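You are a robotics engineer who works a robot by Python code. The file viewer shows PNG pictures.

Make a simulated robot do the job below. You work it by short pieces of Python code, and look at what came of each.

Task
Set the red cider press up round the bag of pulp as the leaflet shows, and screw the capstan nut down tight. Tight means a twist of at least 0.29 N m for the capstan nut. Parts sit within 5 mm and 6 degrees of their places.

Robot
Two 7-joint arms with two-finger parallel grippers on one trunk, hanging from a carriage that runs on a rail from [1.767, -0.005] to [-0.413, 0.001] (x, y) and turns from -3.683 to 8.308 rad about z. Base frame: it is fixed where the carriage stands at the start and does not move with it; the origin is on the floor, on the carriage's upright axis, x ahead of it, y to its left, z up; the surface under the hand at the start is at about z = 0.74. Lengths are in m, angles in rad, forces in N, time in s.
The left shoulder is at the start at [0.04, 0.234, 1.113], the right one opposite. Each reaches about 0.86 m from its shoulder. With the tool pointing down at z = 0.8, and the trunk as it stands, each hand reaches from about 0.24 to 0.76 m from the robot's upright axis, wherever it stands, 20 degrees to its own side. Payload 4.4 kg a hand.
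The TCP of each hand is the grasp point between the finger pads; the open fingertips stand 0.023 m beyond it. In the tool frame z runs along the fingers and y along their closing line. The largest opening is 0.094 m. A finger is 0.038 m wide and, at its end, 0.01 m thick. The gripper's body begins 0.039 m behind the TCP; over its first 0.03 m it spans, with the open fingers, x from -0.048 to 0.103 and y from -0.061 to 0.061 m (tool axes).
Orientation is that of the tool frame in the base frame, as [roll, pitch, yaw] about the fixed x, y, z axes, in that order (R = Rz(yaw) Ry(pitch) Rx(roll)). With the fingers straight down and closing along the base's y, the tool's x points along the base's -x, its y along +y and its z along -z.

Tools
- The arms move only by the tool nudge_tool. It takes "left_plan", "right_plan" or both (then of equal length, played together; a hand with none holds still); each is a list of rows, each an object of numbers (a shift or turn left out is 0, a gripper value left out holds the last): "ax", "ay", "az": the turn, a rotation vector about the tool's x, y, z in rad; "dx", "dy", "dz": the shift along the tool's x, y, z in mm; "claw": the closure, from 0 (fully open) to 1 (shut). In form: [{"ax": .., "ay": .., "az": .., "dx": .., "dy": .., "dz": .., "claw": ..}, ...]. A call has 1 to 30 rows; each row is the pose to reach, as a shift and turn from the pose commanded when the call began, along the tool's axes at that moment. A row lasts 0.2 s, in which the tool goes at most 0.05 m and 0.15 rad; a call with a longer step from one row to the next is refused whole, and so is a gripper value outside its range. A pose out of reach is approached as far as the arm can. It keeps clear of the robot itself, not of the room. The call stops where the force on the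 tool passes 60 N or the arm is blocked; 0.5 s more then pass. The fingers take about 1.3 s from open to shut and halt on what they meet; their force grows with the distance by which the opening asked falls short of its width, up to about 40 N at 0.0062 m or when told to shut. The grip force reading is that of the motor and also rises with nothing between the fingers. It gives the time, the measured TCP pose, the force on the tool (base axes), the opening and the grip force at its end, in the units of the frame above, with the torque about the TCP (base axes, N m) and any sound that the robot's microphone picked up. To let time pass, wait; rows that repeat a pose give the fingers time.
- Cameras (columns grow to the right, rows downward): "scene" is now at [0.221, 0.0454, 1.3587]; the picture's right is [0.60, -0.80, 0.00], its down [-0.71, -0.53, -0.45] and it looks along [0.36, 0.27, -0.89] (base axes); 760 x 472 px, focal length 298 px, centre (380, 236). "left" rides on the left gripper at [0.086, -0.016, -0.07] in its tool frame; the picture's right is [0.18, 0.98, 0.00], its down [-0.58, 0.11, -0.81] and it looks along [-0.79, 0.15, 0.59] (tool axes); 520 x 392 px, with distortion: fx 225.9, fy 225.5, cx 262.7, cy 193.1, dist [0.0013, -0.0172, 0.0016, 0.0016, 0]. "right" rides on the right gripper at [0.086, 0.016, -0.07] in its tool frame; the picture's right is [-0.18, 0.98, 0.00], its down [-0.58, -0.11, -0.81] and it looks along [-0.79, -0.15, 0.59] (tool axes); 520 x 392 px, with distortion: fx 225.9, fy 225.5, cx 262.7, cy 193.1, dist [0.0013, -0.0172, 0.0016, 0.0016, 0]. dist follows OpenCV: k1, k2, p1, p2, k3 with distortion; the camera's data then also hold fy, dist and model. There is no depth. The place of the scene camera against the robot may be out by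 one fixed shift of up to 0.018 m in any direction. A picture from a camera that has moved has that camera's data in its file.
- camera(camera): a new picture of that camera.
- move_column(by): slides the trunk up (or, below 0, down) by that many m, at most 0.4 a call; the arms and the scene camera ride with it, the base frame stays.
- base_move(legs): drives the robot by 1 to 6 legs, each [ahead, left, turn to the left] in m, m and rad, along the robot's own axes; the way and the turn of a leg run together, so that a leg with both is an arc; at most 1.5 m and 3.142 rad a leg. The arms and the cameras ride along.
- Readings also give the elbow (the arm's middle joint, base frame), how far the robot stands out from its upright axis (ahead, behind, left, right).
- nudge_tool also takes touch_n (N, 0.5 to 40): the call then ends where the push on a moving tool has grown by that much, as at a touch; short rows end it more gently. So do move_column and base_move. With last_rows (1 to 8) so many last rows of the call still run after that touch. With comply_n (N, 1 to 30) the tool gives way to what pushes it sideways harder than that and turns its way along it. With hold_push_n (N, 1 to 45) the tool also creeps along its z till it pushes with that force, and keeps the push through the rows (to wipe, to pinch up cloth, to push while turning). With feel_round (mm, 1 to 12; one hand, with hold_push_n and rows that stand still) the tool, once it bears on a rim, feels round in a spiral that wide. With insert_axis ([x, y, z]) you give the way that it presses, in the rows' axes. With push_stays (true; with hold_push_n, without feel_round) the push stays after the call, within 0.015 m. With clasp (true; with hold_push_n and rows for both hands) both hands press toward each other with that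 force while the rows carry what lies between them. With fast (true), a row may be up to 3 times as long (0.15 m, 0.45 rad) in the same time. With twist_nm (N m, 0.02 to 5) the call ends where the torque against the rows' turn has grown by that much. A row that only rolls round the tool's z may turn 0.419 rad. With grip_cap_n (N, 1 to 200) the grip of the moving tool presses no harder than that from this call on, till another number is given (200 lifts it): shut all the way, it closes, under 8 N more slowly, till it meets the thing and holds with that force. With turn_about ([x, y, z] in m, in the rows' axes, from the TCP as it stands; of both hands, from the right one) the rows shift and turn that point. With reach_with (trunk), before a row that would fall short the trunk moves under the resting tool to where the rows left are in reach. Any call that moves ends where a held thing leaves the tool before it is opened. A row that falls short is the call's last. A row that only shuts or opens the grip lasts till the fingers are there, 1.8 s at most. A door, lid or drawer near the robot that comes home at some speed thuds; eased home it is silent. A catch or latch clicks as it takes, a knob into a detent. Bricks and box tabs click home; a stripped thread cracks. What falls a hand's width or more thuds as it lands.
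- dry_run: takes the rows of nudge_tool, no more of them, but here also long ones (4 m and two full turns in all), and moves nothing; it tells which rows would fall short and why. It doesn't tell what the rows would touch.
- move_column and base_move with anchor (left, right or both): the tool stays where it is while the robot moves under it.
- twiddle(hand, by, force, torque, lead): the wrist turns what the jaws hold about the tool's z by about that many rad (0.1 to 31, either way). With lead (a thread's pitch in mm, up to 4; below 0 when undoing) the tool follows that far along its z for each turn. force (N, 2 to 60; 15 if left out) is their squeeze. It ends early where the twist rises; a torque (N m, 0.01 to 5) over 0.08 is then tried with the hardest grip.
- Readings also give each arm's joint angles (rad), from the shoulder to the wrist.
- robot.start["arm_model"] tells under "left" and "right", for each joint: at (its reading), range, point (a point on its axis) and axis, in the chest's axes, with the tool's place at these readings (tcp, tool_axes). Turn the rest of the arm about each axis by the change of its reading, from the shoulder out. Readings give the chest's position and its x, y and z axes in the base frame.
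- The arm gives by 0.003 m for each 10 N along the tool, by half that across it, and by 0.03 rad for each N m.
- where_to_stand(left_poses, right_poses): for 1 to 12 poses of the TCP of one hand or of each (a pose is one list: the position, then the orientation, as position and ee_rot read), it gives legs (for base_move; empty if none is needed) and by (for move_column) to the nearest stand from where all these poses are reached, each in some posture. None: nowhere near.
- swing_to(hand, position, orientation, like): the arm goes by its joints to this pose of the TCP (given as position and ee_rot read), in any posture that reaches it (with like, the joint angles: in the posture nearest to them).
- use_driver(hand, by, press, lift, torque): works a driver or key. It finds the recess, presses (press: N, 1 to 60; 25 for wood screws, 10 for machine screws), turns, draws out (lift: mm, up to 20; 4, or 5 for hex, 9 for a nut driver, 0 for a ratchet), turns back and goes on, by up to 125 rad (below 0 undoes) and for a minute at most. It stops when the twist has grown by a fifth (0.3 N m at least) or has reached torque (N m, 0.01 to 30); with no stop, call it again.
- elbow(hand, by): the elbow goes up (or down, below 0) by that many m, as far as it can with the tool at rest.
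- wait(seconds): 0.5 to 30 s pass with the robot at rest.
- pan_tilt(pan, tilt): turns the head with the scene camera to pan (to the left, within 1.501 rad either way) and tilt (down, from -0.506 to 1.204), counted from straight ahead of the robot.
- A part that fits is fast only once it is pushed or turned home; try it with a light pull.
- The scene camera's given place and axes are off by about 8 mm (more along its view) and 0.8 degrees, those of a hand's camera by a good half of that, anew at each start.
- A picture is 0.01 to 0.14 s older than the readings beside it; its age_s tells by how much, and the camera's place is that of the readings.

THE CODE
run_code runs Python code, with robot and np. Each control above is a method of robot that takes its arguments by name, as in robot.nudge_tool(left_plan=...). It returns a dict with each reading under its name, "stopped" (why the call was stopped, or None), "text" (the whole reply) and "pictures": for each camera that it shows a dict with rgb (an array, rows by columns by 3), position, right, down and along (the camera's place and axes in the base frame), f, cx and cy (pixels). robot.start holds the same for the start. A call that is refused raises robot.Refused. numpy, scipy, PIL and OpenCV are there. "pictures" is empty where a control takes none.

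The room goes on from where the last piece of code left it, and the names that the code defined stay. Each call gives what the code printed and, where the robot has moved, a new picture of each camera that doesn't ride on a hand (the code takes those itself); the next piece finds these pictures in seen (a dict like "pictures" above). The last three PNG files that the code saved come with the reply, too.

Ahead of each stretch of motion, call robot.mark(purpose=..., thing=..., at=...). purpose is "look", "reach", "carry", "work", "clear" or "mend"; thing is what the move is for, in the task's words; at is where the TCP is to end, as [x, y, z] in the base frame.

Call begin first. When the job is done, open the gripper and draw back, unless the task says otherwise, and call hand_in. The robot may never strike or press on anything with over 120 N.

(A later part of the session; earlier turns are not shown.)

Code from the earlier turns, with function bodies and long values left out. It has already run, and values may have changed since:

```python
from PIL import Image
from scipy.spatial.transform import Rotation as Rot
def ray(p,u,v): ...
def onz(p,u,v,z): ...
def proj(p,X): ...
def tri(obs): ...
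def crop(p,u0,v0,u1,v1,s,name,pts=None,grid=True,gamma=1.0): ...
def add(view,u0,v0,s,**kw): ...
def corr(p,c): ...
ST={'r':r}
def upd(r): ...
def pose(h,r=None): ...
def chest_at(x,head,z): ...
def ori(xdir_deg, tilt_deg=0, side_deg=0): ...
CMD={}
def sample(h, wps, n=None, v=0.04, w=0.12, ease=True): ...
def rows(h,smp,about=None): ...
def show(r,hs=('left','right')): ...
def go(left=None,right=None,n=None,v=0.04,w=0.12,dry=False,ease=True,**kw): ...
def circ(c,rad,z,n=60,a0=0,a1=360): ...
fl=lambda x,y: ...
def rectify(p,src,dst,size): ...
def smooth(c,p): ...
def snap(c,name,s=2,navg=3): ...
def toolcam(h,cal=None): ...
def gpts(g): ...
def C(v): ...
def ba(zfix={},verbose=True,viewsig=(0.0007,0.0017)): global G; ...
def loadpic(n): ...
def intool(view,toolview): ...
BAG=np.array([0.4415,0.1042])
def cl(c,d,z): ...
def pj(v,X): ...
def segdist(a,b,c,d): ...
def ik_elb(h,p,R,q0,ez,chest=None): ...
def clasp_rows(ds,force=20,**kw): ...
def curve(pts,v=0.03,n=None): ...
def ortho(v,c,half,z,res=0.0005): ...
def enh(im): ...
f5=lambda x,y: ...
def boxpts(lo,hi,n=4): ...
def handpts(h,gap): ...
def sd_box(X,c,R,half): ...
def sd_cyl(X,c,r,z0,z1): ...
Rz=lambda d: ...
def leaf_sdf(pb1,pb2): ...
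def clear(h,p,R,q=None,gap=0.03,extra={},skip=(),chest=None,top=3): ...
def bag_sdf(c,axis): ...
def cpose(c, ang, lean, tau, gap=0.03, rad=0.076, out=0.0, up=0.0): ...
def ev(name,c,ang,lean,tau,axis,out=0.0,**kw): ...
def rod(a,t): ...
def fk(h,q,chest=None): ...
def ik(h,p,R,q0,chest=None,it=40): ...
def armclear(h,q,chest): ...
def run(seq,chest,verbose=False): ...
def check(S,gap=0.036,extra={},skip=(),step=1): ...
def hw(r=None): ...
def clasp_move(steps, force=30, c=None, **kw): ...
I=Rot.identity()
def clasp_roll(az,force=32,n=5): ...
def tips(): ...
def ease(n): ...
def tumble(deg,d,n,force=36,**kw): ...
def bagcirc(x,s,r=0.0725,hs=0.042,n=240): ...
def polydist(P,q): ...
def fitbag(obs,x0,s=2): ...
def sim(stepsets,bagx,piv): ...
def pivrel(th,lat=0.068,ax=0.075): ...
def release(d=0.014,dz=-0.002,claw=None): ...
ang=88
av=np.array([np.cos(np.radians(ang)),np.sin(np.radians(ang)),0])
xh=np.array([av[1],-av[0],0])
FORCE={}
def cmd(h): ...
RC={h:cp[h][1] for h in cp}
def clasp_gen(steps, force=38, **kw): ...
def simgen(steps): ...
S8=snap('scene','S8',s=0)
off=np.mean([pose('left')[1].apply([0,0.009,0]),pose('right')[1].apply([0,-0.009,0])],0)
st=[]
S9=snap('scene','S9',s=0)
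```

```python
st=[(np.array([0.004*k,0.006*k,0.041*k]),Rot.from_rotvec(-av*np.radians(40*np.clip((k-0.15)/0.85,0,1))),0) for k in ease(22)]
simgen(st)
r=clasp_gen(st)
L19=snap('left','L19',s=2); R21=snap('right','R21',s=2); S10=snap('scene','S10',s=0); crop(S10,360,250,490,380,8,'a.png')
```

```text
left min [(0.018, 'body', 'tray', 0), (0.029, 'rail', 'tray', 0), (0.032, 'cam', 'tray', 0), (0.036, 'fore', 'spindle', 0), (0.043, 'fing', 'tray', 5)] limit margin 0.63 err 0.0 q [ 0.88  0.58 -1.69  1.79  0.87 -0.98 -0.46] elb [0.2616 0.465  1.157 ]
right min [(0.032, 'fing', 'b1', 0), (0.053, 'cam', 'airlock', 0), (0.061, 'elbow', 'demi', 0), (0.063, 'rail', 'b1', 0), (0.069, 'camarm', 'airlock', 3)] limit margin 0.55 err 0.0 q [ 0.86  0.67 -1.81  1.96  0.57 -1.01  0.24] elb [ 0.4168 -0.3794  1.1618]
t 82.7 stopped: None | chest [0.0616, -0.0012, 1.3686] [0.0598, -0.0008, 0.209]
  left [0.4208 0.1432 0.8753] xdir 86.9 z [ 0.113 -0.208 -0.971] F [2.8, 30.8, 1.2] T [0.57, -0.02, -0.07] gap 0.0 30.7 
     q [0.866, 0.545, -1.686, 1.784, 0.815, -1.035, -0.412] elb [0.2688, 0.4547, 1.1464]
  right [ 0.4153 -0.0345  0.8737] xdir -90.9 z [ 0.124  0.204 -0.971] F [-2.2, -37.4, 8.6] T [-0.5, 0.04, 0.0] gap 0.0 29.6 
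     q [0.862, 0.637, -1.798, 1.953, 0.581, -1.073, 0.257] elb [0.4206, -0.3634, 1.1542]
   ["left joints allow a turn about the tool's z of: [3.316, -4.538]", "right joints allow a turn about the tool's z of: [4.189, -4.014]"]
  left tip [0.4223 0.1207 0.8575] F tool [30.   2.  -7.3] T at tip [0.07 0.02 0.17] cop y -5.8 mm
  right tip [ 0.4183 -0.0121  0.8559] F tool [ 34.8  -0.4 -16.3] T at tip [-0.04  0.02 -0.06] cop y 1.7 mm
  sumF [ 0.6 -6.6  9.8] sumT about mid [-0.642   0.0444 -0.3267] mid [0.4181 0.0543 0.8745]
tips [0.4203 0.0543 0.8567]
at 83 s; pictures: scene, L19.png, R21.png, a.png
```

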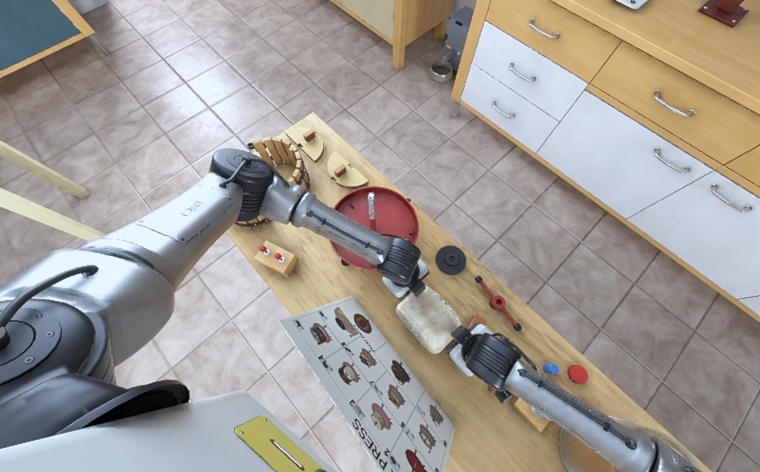

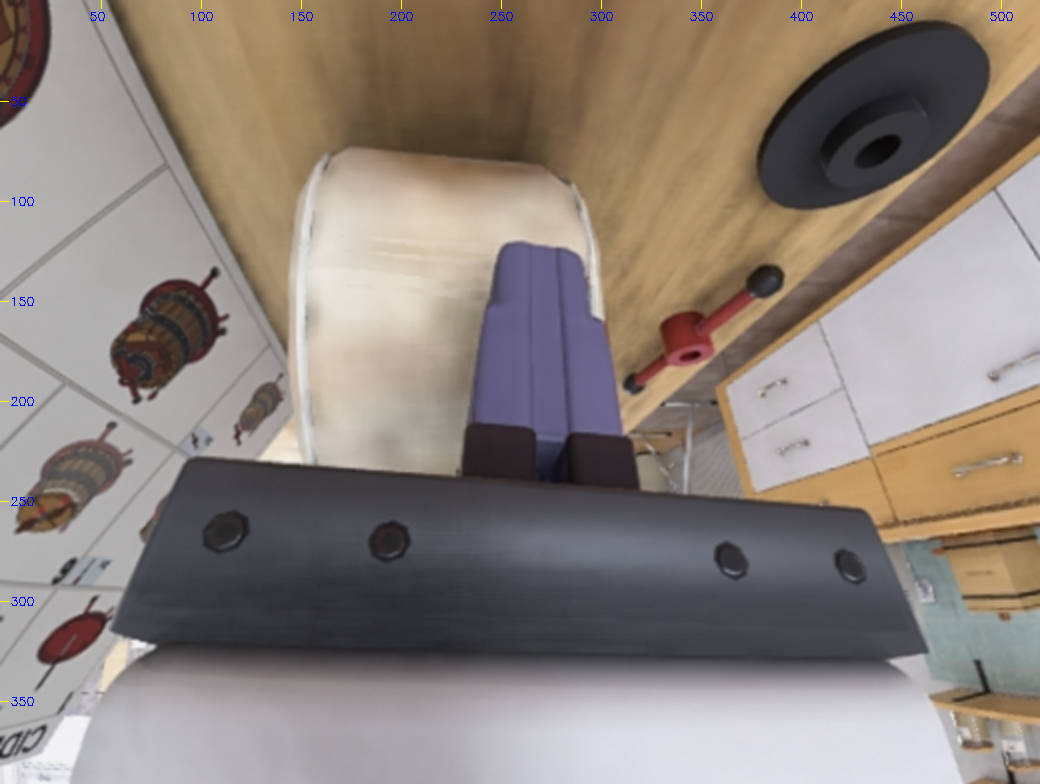

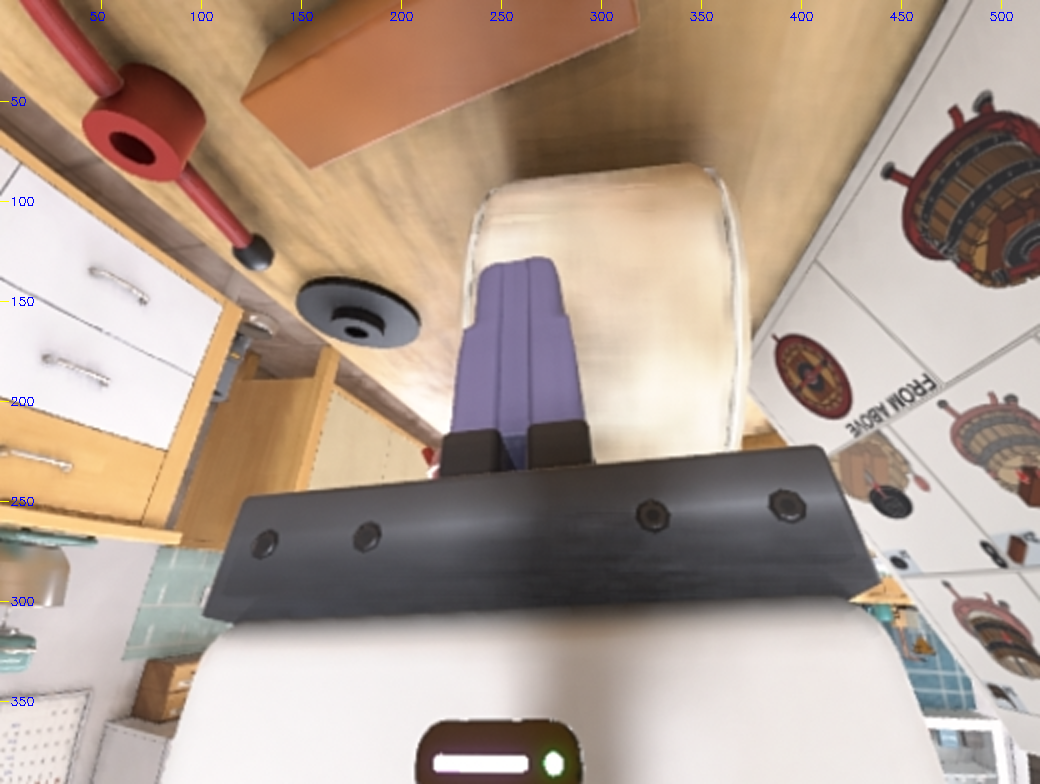

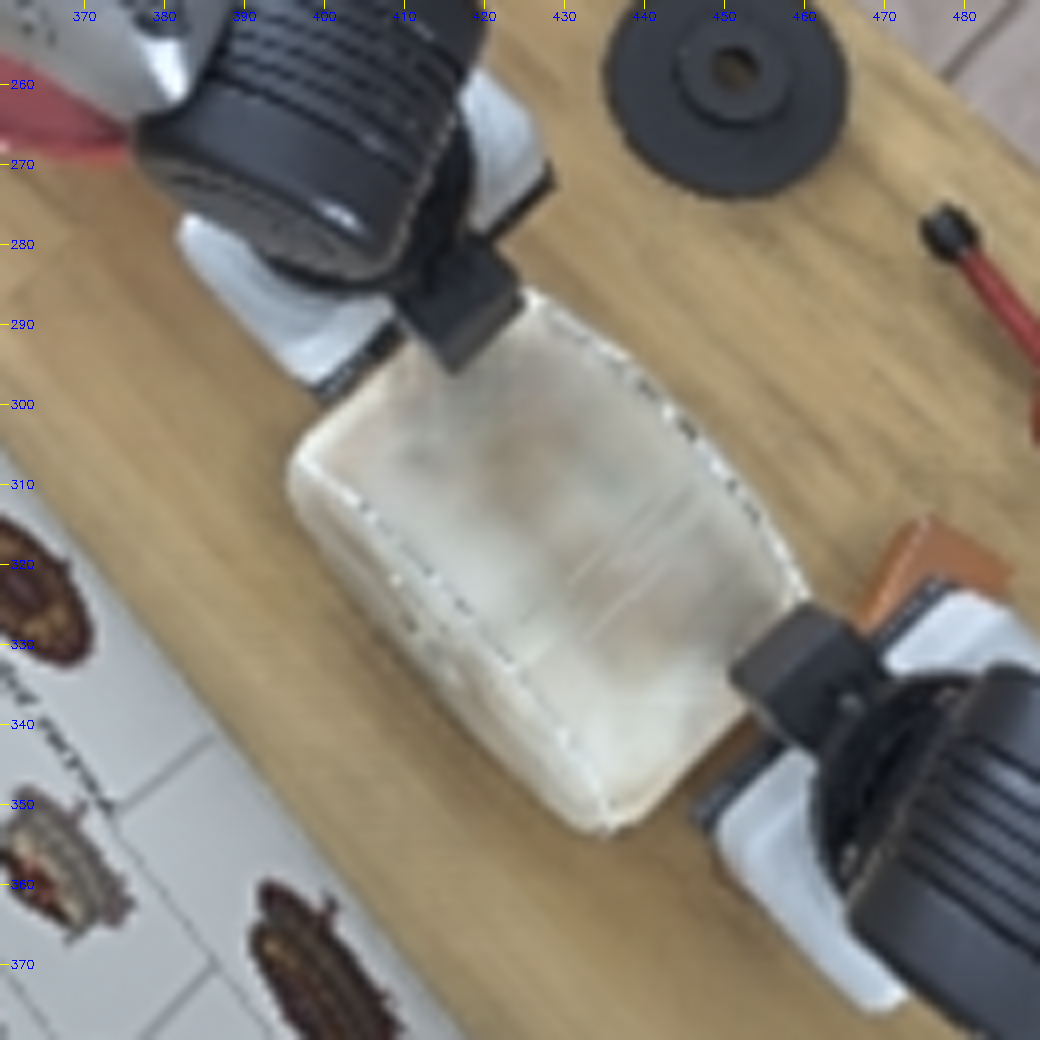

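```python
xb=fitbag([('L19',1,[(326,158),(308,200),(302,270),(301,350),(305,440)]),('L19',-1,[(572,185),(588,230),(597,290)]),
 ('R21',1,[(712,175),(730,225),(740,290),(740,360),(734,430)]),('R21',-1,[(487,197),(474,245),(467,300)])],np.r_[0.40,0.054,0.814,0,-1.57])
X=np.r_[bagcirc(xb,1,n=60),bagcirc(xb,-1,n=60)]
crop(S10,360,250,490,380,8,'a.png',pts=pj('S10',X)); crop(L19,120,50,340,250,4,'b.png',pts=pj('L19',X)); crop(R21,200,50,420,250,4,'c.png',pts=pj('R21',X))
```

```text
bag centre [0.4035 0.0568 0.8177] axis [-0.9991  0.035  -0.0236] tilt 91.4 rms 1.18 tips-centre [ 0.0168 -0.0025  0.039 ]
at 83 s; pictures: a.png, b.png, c.png
```

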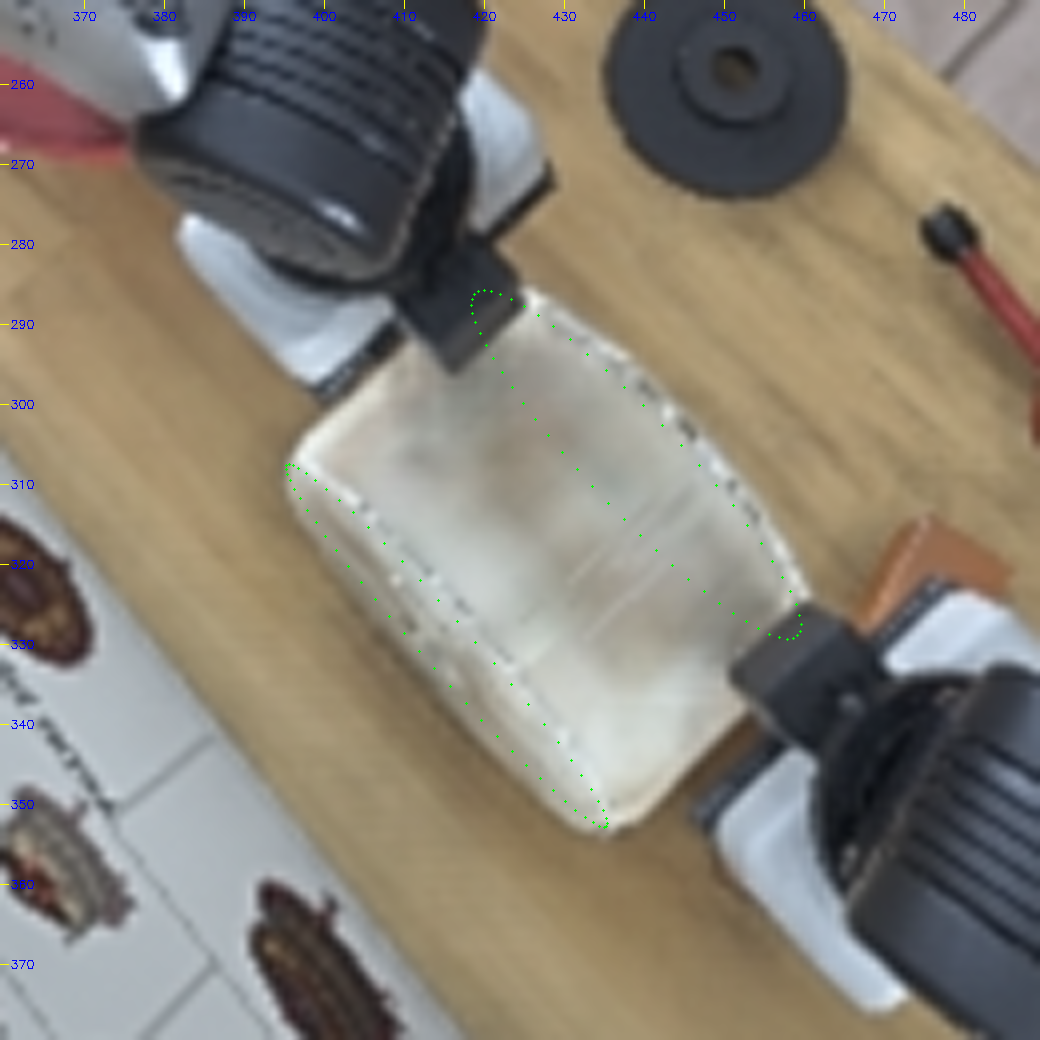

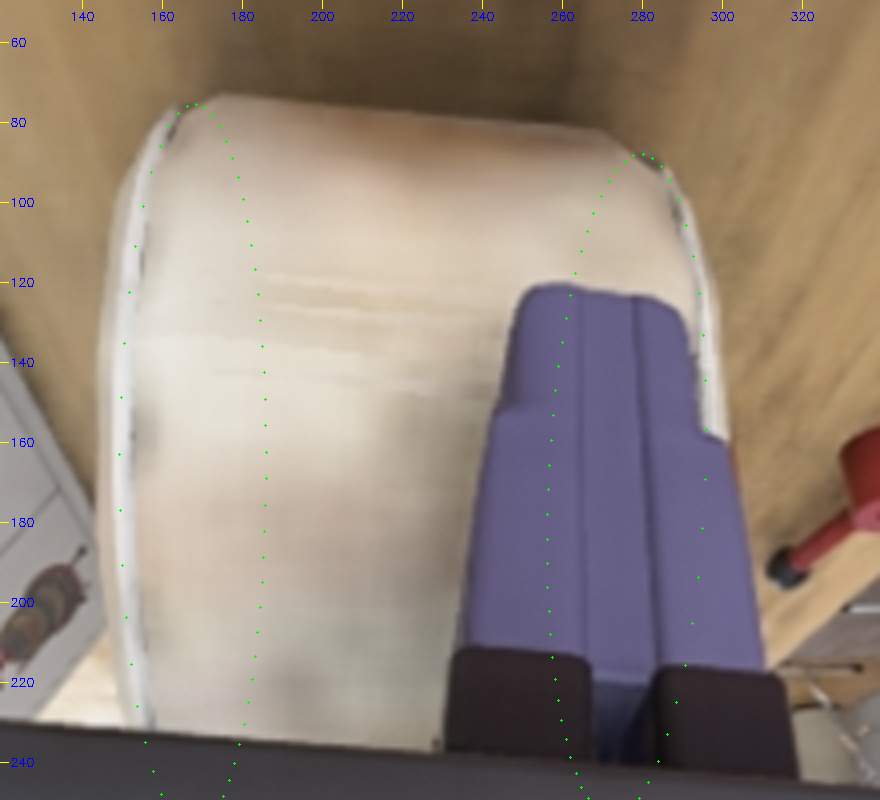

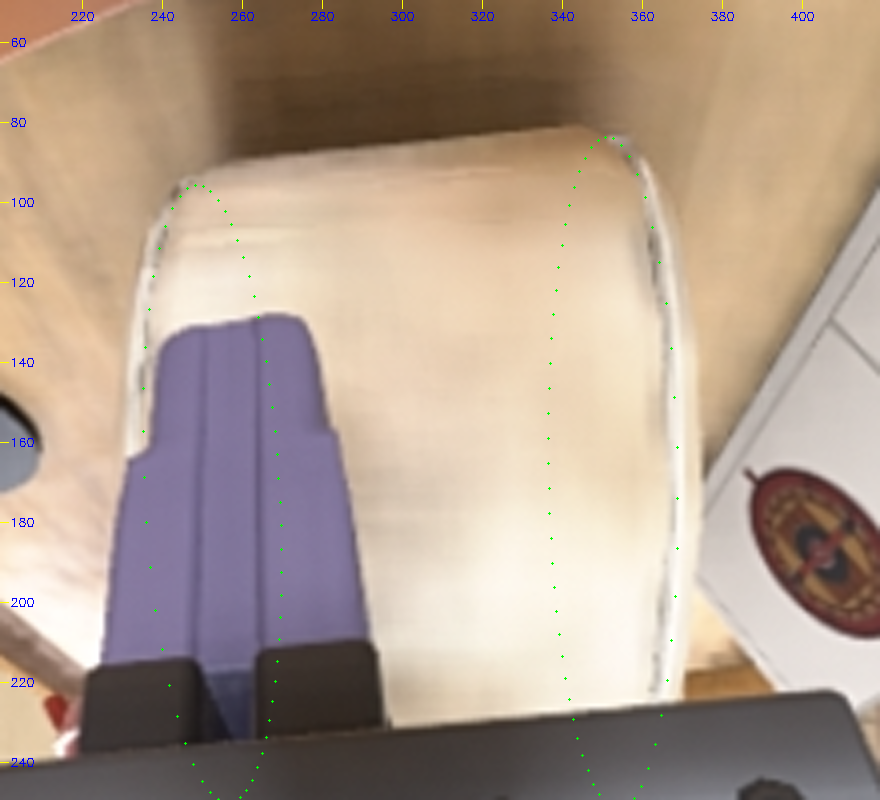

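```python
for h in RC: FORCE[h]=(pose(h)[0]-0.00042*np.array(ST['r'][h+'_ft_force']),RC[h])
cb=np.array([0.4045,0.0555,0.8165]); c0=cb+0.021*xh+[0,0,-0.012]
ca=cpose(cb+0.017*xh+[0,0,0.037],ang,-4,13,rad=0.072,out=0.003); c1=cpose(cb+0.019*xh+[0,0,0.015],ang,8,13,rad=0.078,out=0.005); cp=cpose(c0,ang,20,13,rad=0.077,out=0.003)
W={h:[(*ca[h],None),(*c1[h],None),(*cp[h],None)] for h in cp}
S={h:sample(h,W[h],14,0.008,0.06) for h in W}; check(S,gap=0.0)
robot.mark(purpose="mend",thing="bag of pulp",at=list(cp['right'][0]))
r=go(left=W['left'],right=W['right'],n=14,v=0.008,w=0.06)
FORCE.clear(); RC={h:cp[h][1] for h in cp}; hw()
if not r['stopped'] and max(np.linalg.norm(r[h+'_ft_force']) for h in RC)<8:
    r=clasp_move([(np.zeros(3),I)]*8,force=41)
L20=snap('left','L20',s=2); R22=snap('right','R22',s=2)
```

```text
left min [(0.016, 'body', 'tray', 13), (0.021, 'cam', 'tray', 13), (0.023, 'rail', 'tray', 12), (0.029, 'hold', 'tray', 12), (0.033, 'fing', 'tray', 10)] limit margin 0.73 err 0.1 q [ 0.87  0.38 -1.68  1.31  1.42 -1.18 -0.84] elb [0.2981 0.3987 1.1343]
right min [(0.02, 'fing', 'b1', 13), (0.053, 'fing', 'table', 13), (0.055, 'cam', 'airlock', 12), (0.063, 'elbow', 'demi', 7), (0.085, 'upper', 'demi', 0)] limit margin 0.57 err 0.1 q [ 0.89  0.59 -1.81  1.59  1.37 -0.86 -0.31] elb [ 0.43   -0.3506  1.1555]
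t 86.6 stopped: None | chest [0.0605, 0.0004, 1.3681] [0.0598, -0.0008, 0.209]
  left [0.4348 0.1614 0.8213] xdir 92.8 z [-0.341 -0.215 -0.915] F [-0.3, 4.2, 0.4] T [0.05, -0.03, -0.04] gap 0.0 30.9 
     q [0.864, 0.382, -1.662, 1.312, 1.419, -1.185, -0.848] elb [0.2961, 0.4003, 1.1321]
  right [ 0.4263 -0.047   0.8236] xdir -96.7 z [-0.325  0.241 -0.914] F [-0.6, 0.6, 0.1] T [0.02, -0.03, -0.01] gap 0.0 29.5 
     q [0.885, 0.597, -1.81, 1.597, 1.368, -0.866, -0.302] elb [0.428, -0.3515, 1.1552]
   ["left joints allow a turn about the tool's z of: [2.094, -3.84]", "right joints allow a turn about the tool's z of: [3.316, -2.618]"]
  left tip [0.4281 0.1388 0.8049] F tool [ 4.  -0.5 -1.2] T at tip [-0.04 -0.01  0.02] cop y -4.0 mm
  right tip [ 0.4212 -0.0239  0.8072] F tool [-0.5  0.6  0.2] T at tip [ 0.04 -0.02  0.01] cop y 0.0 mm
  sumF [-0.9  4.8  0.5] sumT about mid [ 0.1054 -0.0616 -0.066 ] mid [0.4305 0.0572 0.8225]
t 88.4 stopped: None | chest [0.06, 0.0006, 1.3681] [0.0598, -0.0008, 0.209]
  left [0.4341 0.1557 0.8201] xdir 92.5 z [-0.343 -0.177 -0.923] F [0.7, 44.2, 0.9] T [0.61, -0.02, -0.37] gap 0.0 30.8 
     q [0.867, 0.356, -1.67, 1.302, 1.389, -1.208, -0.808] elb [0.3029, 0.3922, 1.1331]
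  right [ 0.4261 -0.0397  0.8179] xdir -96.2 z [-0.333  0.196 -0.922] F [-2.8, -39.6, -2.2] T [-0.61, 0.06, 0.29] gap 0.0 30.1 
     q [0.888, 0.555, -1.815, 1.562, 1.36, -0.906, -0.278] elb [0.4328, -0.3371, 1.1508]
   ["left joints allow a turn about the tool's z of: [2.094, -3.84]", "right joints allow a turn about the tool's z of: [3.316, -2.618]"]
  left tip [0.4273 0.1338 0.8028] F tool [43.3 -0.5 -8.9] T at tip [ 0.01 -0.1   0.13] cop y -2.9 mm
  right tip [ 0.4207 -0.0174  0.8005] F tool [39.5  0.2 -4.8] T at tip [-0.04 -0.11 -0.05] cop y 1.2 mm
  sumF [-2.1  4.6 -1.3] sumT about mid [ 0.2107  0.0315 -0.0867] mid [0.4301 0.058  0.819 ]
at 88 s; pictures: scene, L20.png, R22.png
```

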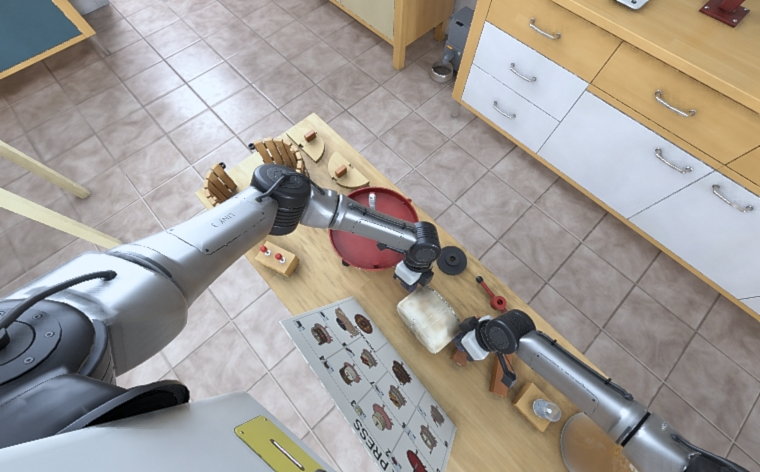

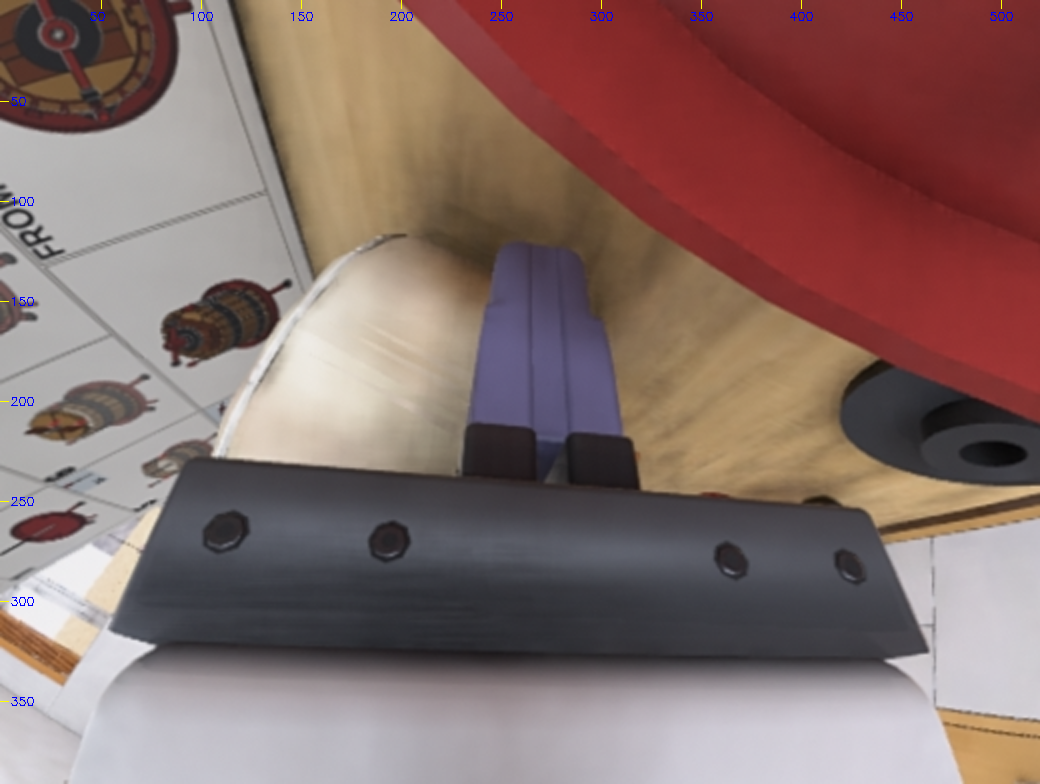

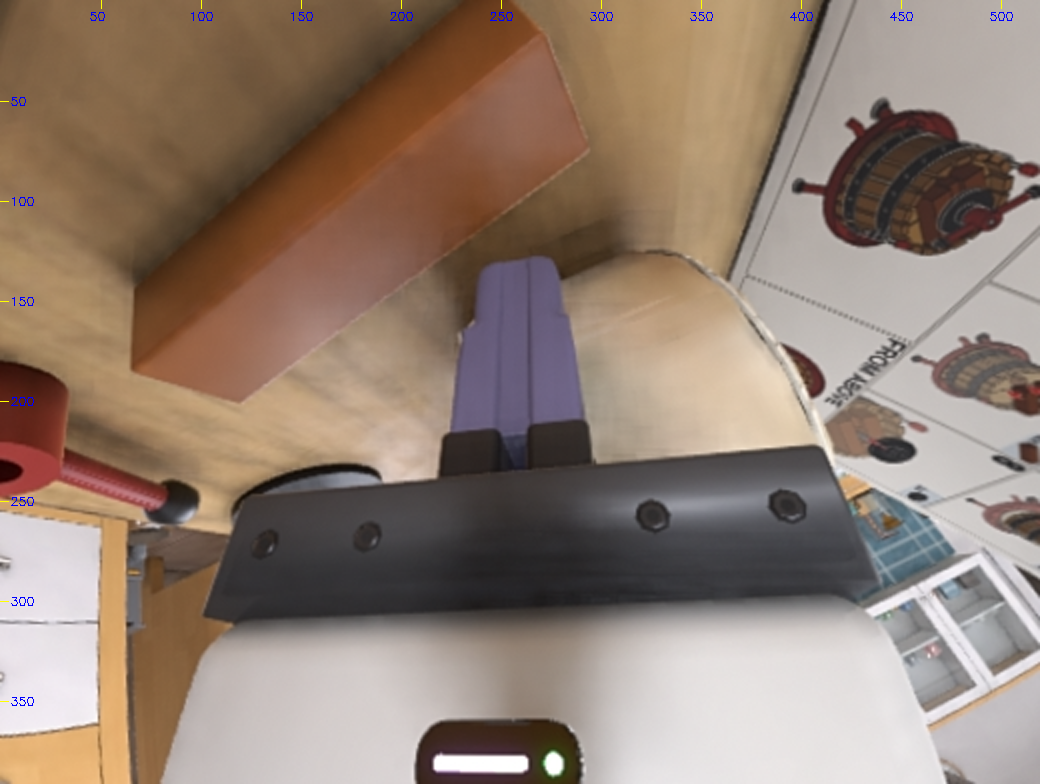

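```python
st=[(np.array([-0.004*k,0.004*k,0.036*k]),Rot.from_rotvec(-av*np.radians(34*np.clip((k-0.1)/0.9,0,1))),0) for k in ease(20)]
r=clasp_gen(st,force=41)
L21=snap('left','L21',s=2); R23=snap('right','R23',s=2); S11=snap('scene','S11',s=0); crop(S11,360,250,490,380,8,'a.png')
```

```text
t 92.1 stopped: stopped in row 16 (right hand): the force on the tool passed its limit at 86 N (the readings are from after the stop); the commanded pose is now the measured one | chest [0.0607, 0.0004, 1.3684] [0.0598, -0.0008, 0.209]
  left [0.4251 0.1595 0.8454] xdir 87.7 z [ 0.071 -0.174 -0.982] F [-1.1, 4.9, 2.0] T [0.06, 0.01, 0.03] gap 0.0 31.7 
     q [0.846, 0.518, -1.696, 1.677, 0.862, -1.018, -0.478] elb [0.2677, 0.4438, 1.1398]
  right [ 0.4178 -0.0363  0.8451] xdir -91.3 z [ 0.095  0.167 -0.981] F [0.6, 0.4, -1.3] T [0.01, -0.03, 0.01] gap 0.0 0.0 
     q [0.852, 0.604, -1.826, 1.852, 0.616, -1.031, 0.227] elb [0.4187, -0.3566, 1.1494]
   ["left joints allow a turn about the tool's z of: [3.142, -4.538]", "right joints allow a turn about the tool's z of: [4.189, -3.84]", 'stops so far: 1, the hardest at 86 N', 'stopped in row 16 (right hand): the force on the tool passed its limit at 86 N (the readings are from after the stop); the commanded pose is now the measured one']
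  left tip [0.426  0.1376 0.8267] F tool [ 4.4 -1.1 -2.9] T at tip [-0.02  0.02 -0.05] cop y 10.5 mm
  right tip [ 0.4203 -0.0146  0.8264] F tool [-0.2 -0.5  1.4] T at tip [ 0.02 -0.03 -0.02] cop y 0.0 mm
  sumF [-0.5  5.3  0.7] sumT about mid [ 0.3924 -0.0323  0.2229] mid [0.4214 0.0616 0.8453]
tips [0.4231 0.0615 0.8266]
at 92 s; hardest force stop 86 N; pictures: scene, L21.png, R23.png, a.png
```

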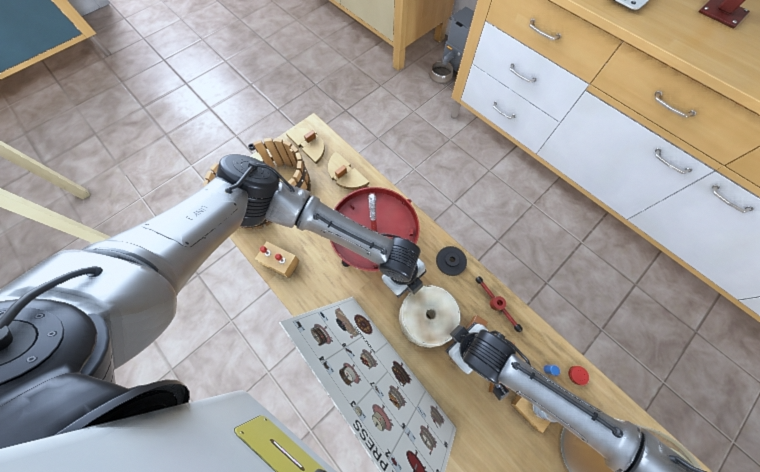

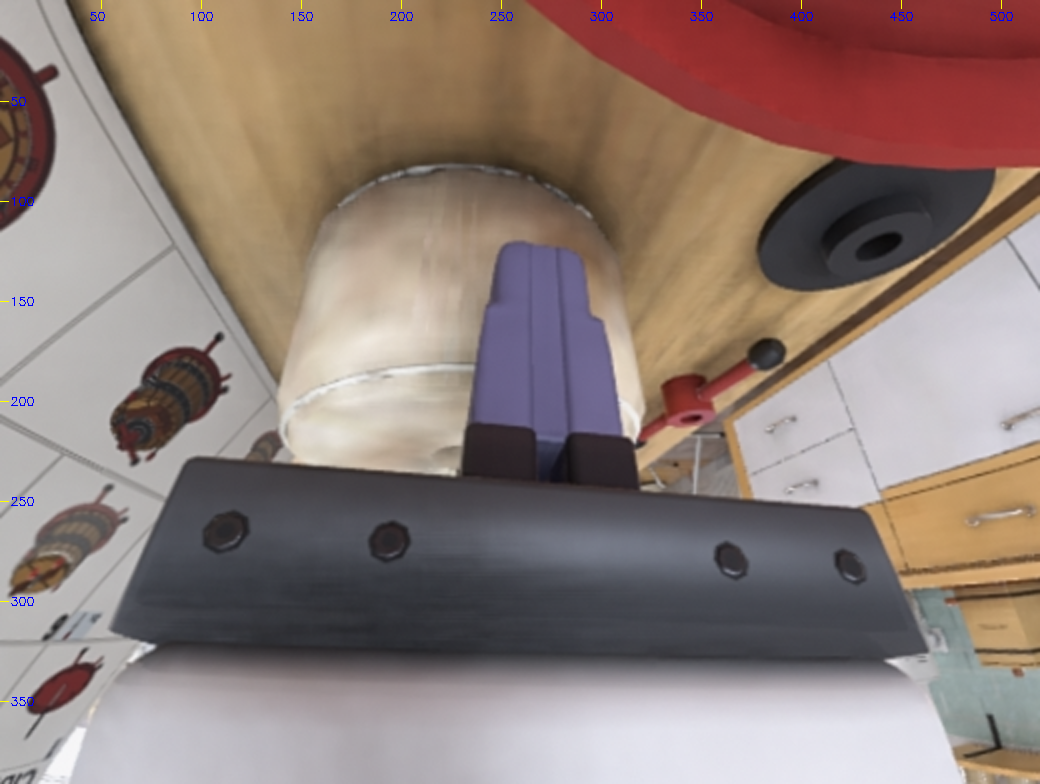

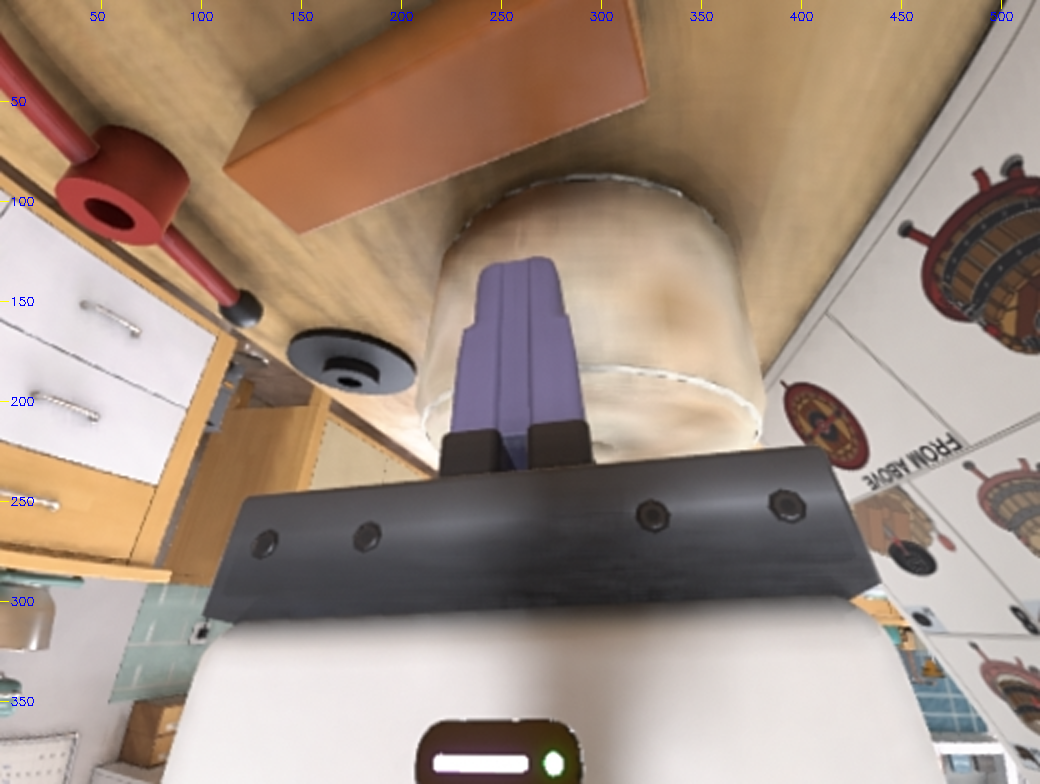

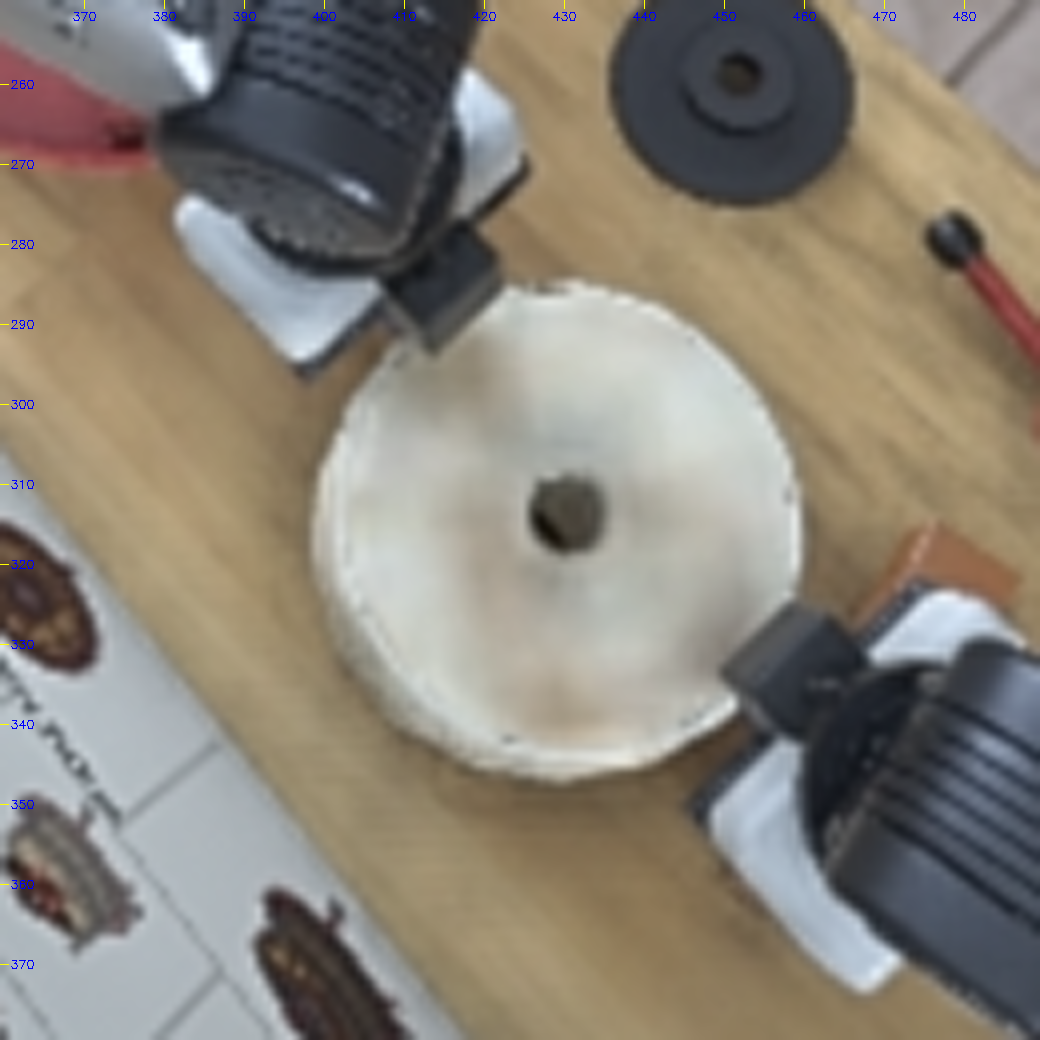

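```python
xb=fitbag([('L21',-1,[(338,207),(375,181),(420,168),(465,166),(520,176),(565,194),(592,215)]),('L21',1,[(284,425),(310,396),(360,377),(420,368),(465,368),(632,408)]),
 ('R23',-1,[(480,207),(520,187),(580,178),(640,183),(690,201),(715,222)]),('R23',1,[(425,415),(590,370),(650,372),(710,386),(755,412)])],np.r_[0.415,0.06,0.79,0,0.0])
print(onz(C('S11'),360+568/8-.5,250+514/8-.5,0.833))
S11b=snap('scene','S11b',s=0,navg=6)
ims=[ortho('S2',BAG,0.09,0.834),ortho('S11b',xb[:2],0.09,0.834)]
Image.fromarray(np.vstack([np.hstack(ims),np.hstack([np.stack([enh(i)]*3,-1) for i in ims])])).save('a.png')
CMD.clear(); GAP=0.024
cp=cpose(np.r_[xb[:2],0.812],ang,0,9,rad=0.0765,out=0.004); c1=cpose(np.r_[xb[:2]+[0.003,0],0.824],ang,-3,10,rad=0.0765,out=0.005)
W={h:[(*c1[h],1-GAP/0.094),(*cp[h],1-GAP/0.094)] for h in cp}
check({h:sample(h,W[h],7,0.008,0.06) for h in W},gap=GAP)
```

```text
bag centre [0.415  0.0614 0.7878] axis [0.0128 0.003  0.9999] tilt 0.8 rms 1.11 tips-centre [0.0081 0.0001 0.0388]
[0.4163 0.0599 0.833 ]
left min [(0.032, 'fing', 'tray', 2), (0.036, 'hold', 'tray', 6), (0.039, 'rail', 'tray', 6), (0.04, 'cam', 'tray', 6)] limit margin 0.83 err 0.1 q [ 0.84  0.5  -1.71  1.62  0.94 -1.03 -0.53] elb [0.269  0.4397 1.1373]
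right min [(0.034, 'fing', 'b1', 6), (0.065, 'elbow', 'demi', 0), (0.067, 'fing', 'table', 6), (0.083, 'cam', 'airlock', 5), (0.085, 'upper', 'demi', 0)] limit margin 0.66 err 0.1 q [ 0.85  0.6  -1.84  1.8   0.74 -0.99  0.16] elb [ 0.421  -0.3532  1.147 ]
at 92 s; pictures: a.png
```

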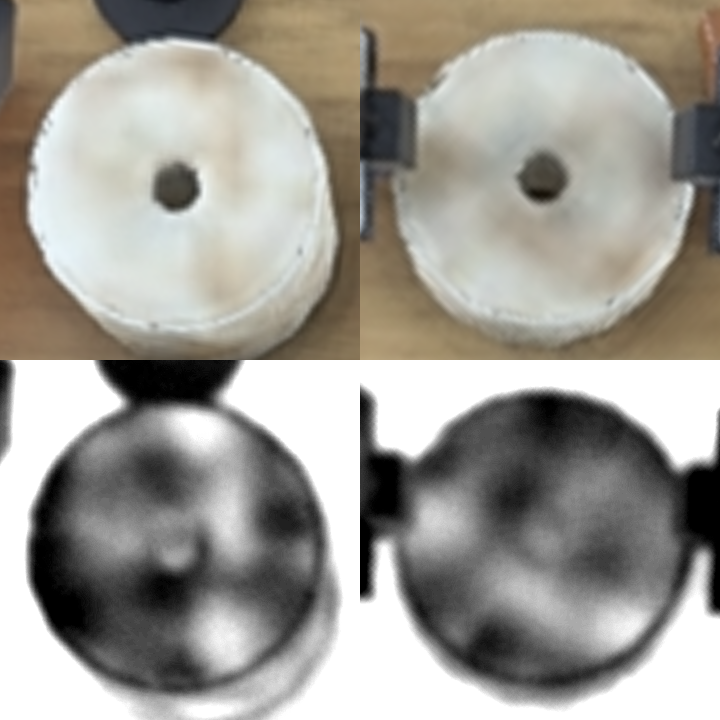

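```python
cb=np.array([0.4155,0.061])
cp=cpose(np.r_[cb,0.813],ang,0,9,rad=0.0765,out=0.004); c1=cpose(np.r_[cb+[0.003,0],0.824],ang,-3,10,rad=0.0765,out=0.005)
W={h:[(*c1[h],1-GAP/0.094),(*cp[h],1-GAP/0.094)] for h in cp}
robot.mark(purpose="reach",thing="bag of pulp",at=list(cp['right'][0]))
r=go(left=W['left'],right=W['right'],n=7,v=0.008,w=0.06); RC={h:cp[h][1] for h in cp}; hw()
if not r['stopped'] and max(np.linalg.norm(r[h+'_ft_force']) for h in RC)<8:
    r=clasp_move([(np.zeros(3),I)]*8,force=37)
L22=snap('left','L22',s=2); R24=snap('right','R24',s=2)
```

```text
t 94.7 stopped: None | chest [0.0604, -0.0, 1.3681] [0.0598, -0.0008, 0.209]
  left [0.4195 0.1598 0.8323] xdir 88.0 z [-0.004 -0.163 -0.987] F [0.1, 0.9, -0.2] T [0.01, 0.0, -0.01] gap 0.0238 0.0 
     q [0.843, 0.499, -1.705, 1.621, 0.946, -1.028, -0.534] elb [0.2683, 0.4369, 1.1372]
  right [ 0.4115 -0.04    0.8327] xdir -91.7 z [ 0.001  0.16  -0.987] F [0.2, -1.2, 0.0] T [-0.01, -0.01, 0.0] gap 0.0242 0.1 
     q [0.852, 0.597, -1.833, 1.803, 0.742, -0.986, 0.15] elb [0.4223, -0.3532, 1.1451]
   ["left joints allow a turn about the tool's z of: [2.967, -4.538]", "right joints allow a turn about the tool's z of: [4.189, -3.84]", 'stops so far: 1, the hardest at 86 N']
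  left tip [0.4188 0.1381 0.8134] F tool [0.9 0.1 0.1] T at tip [ 0.   -0.01  0.01] cop y 0.0 mm
  right tip [ 0.4121 -0.0184  0.8137] F tool [ 1.2 -0.2 -0.2] T at tip [ 0.   -0.01 -0.01] cop y 0.0 mm
  sumF [ 0.3 -0.3 -0.2] sumT about mid [-0.0196 -0.0092  0.0084] mid [0.4155 0.0599 0.8325]
t 96.5 stopped: None | chest [0.0603, 0.0001, 1.3681] [0.0598, -0.0008, 0.209]
  left [0.4192 0.1567 0.8336] xdir 89.0 z [ 0.001 -0.125 -0.992] F [-1.3, 37.7, 8.4] T [0.55, -0.13, 0.26] gap 0.0237 0.1 
     q [0.843, 0.48, -1.705, 1.62, 0.915, -1.072, -0.489] elb [0.2703, 0.4324, 1.1361]
  right [ 0.4112 -0.0342  0.8335] xdir -91.3 z [-0.009  0.126 -0.992] F [-2.8, -37.3, 10.9] T [-0.47, 0.22, 0.52] gap 0.0246 1.9 
     q [0.862, 0.571, -1.834, 1.787, 0.77, -1.026, 0.14] elb [0.426, -0.3472, 1.1444]
   ["left joints allow a turn about the tool's z of: [2.967, -4.538]", "right joints allow a turn about the tool's z of: [4.189, -3.84]", 'stops so far: 1, the hardest at 86 N']
  left tip [0.4189 0.1358 0.8139] F tool [ 36.3  -1.9 -13. ] T at tip [-0.19 -0.01 -0.28] cop y 7.6 mm
  right tip [ 0.4114 -0.0133  0.8138] F tool [ 35.7   2.2 -15.5] T at tip [-0.23 -0.03 -0.44] cop y 12.5 mm
  sumF [-4.1  0.4 19.3] sumT about mid [-0.1624  0.1001  0.9368] mid [0.4152 0.0612 0.8336]
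at 96 s; pictures: scene, L22.png, R24.png
```

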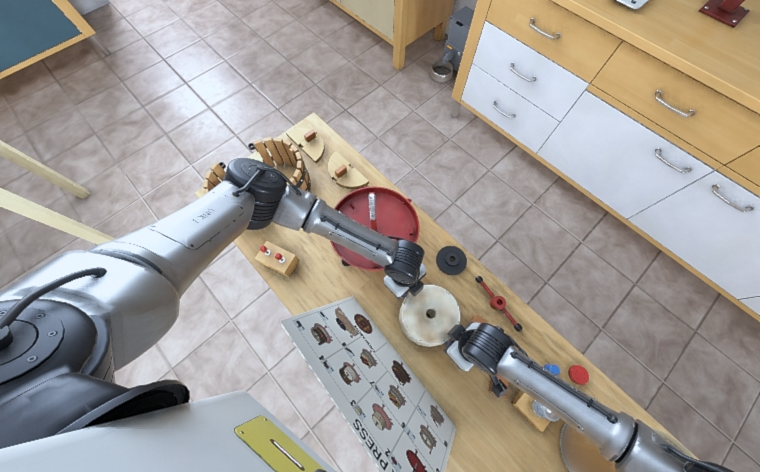

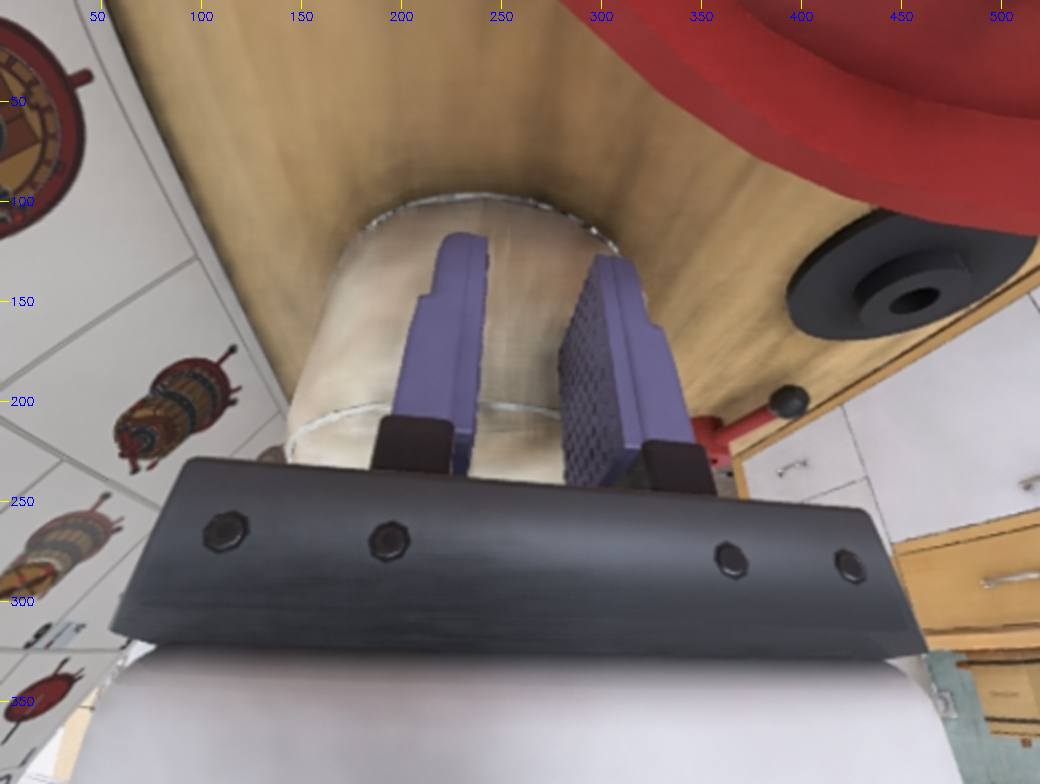

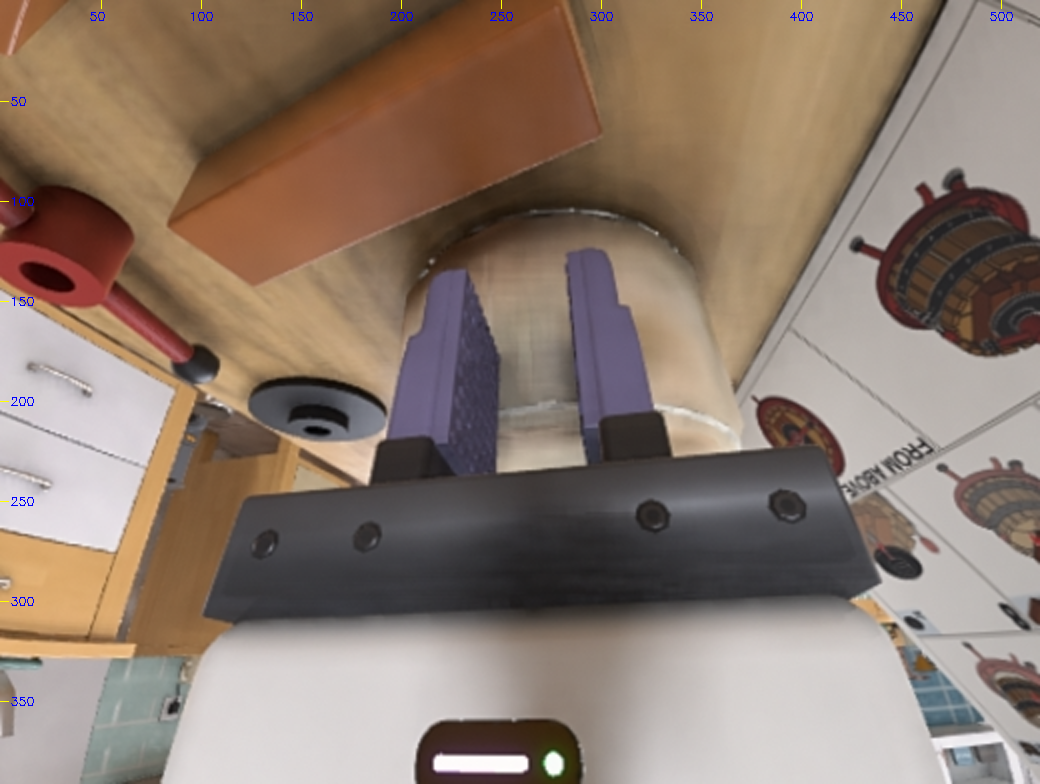

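```python
robot.mark(purpose="carry",thing="bag of pulp",at=[0.473,0.243,0.905])
r=clasp_move([(np.array([0.004*k,0,0.04*k]),I) for k in ease(10)],force=38); print(tips())
L23=snap('left','L23',s=2); R25=snap('right','R25',s=2)
```

```text
t 98.8 stopped: None | chest [0.06, -0.0005, 1.3681] [0.0598, -0.0008, 0.209]
  left [0.4254 0.1551 0.8686] xdir 88.7 z [-0.005 -0.111 -0.994] F [6.4, 38.2, -6.4] T [0.94, -0.02, 0.0] gap 0.0237 0.1 
     q [0.892, 0.497, -1.689, 1.703, 0.942, -1.154, -0.463] elb [0.2817, 0.4389, 1.1494]
  right [ 0.4137 -0.0359  0.8661] xdir -91.1 z [-0.008  0.104 -0.995] F [-4.6, -37.1, -8.5] T [-0.94, 0.0, 0.56] gap 0.0246 2.4 
     q [0.906, 0.592, -1.817, 1.874, 0.801, -1.11, 0.155] elb [0.4339, -0.3493, 1.162]
   ["left joints allow a turn about the tool's z of: [2.967, -4.538]", "right joints allow a turn about the tool's z of: [4.189, -3.84]", 'stops so far: 1, the hardest at 86 N']
  left tip [0.4249 0.1345 0.8486] F tool [38.8  5.5  2.1] T at tip [0.12 0.04 0.1 ] cop y -2.5 mm
  right tip [ 0.4139 -0.0154  0.8459] F tool [37.9  3.8  4.6] T at tip [ 0.05  0.02 -0.48] cop y 12.7 mm
  sumF [  1.8   1.1 -14.9] sumT about mid [ 0.1064 -0.0185 -0.05  ] mid [0.4195 0.0596 0.8674]
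[0.4194 0.0595 0.8472]
at 99 s; pictures: scene, L23.png, R25.png
```

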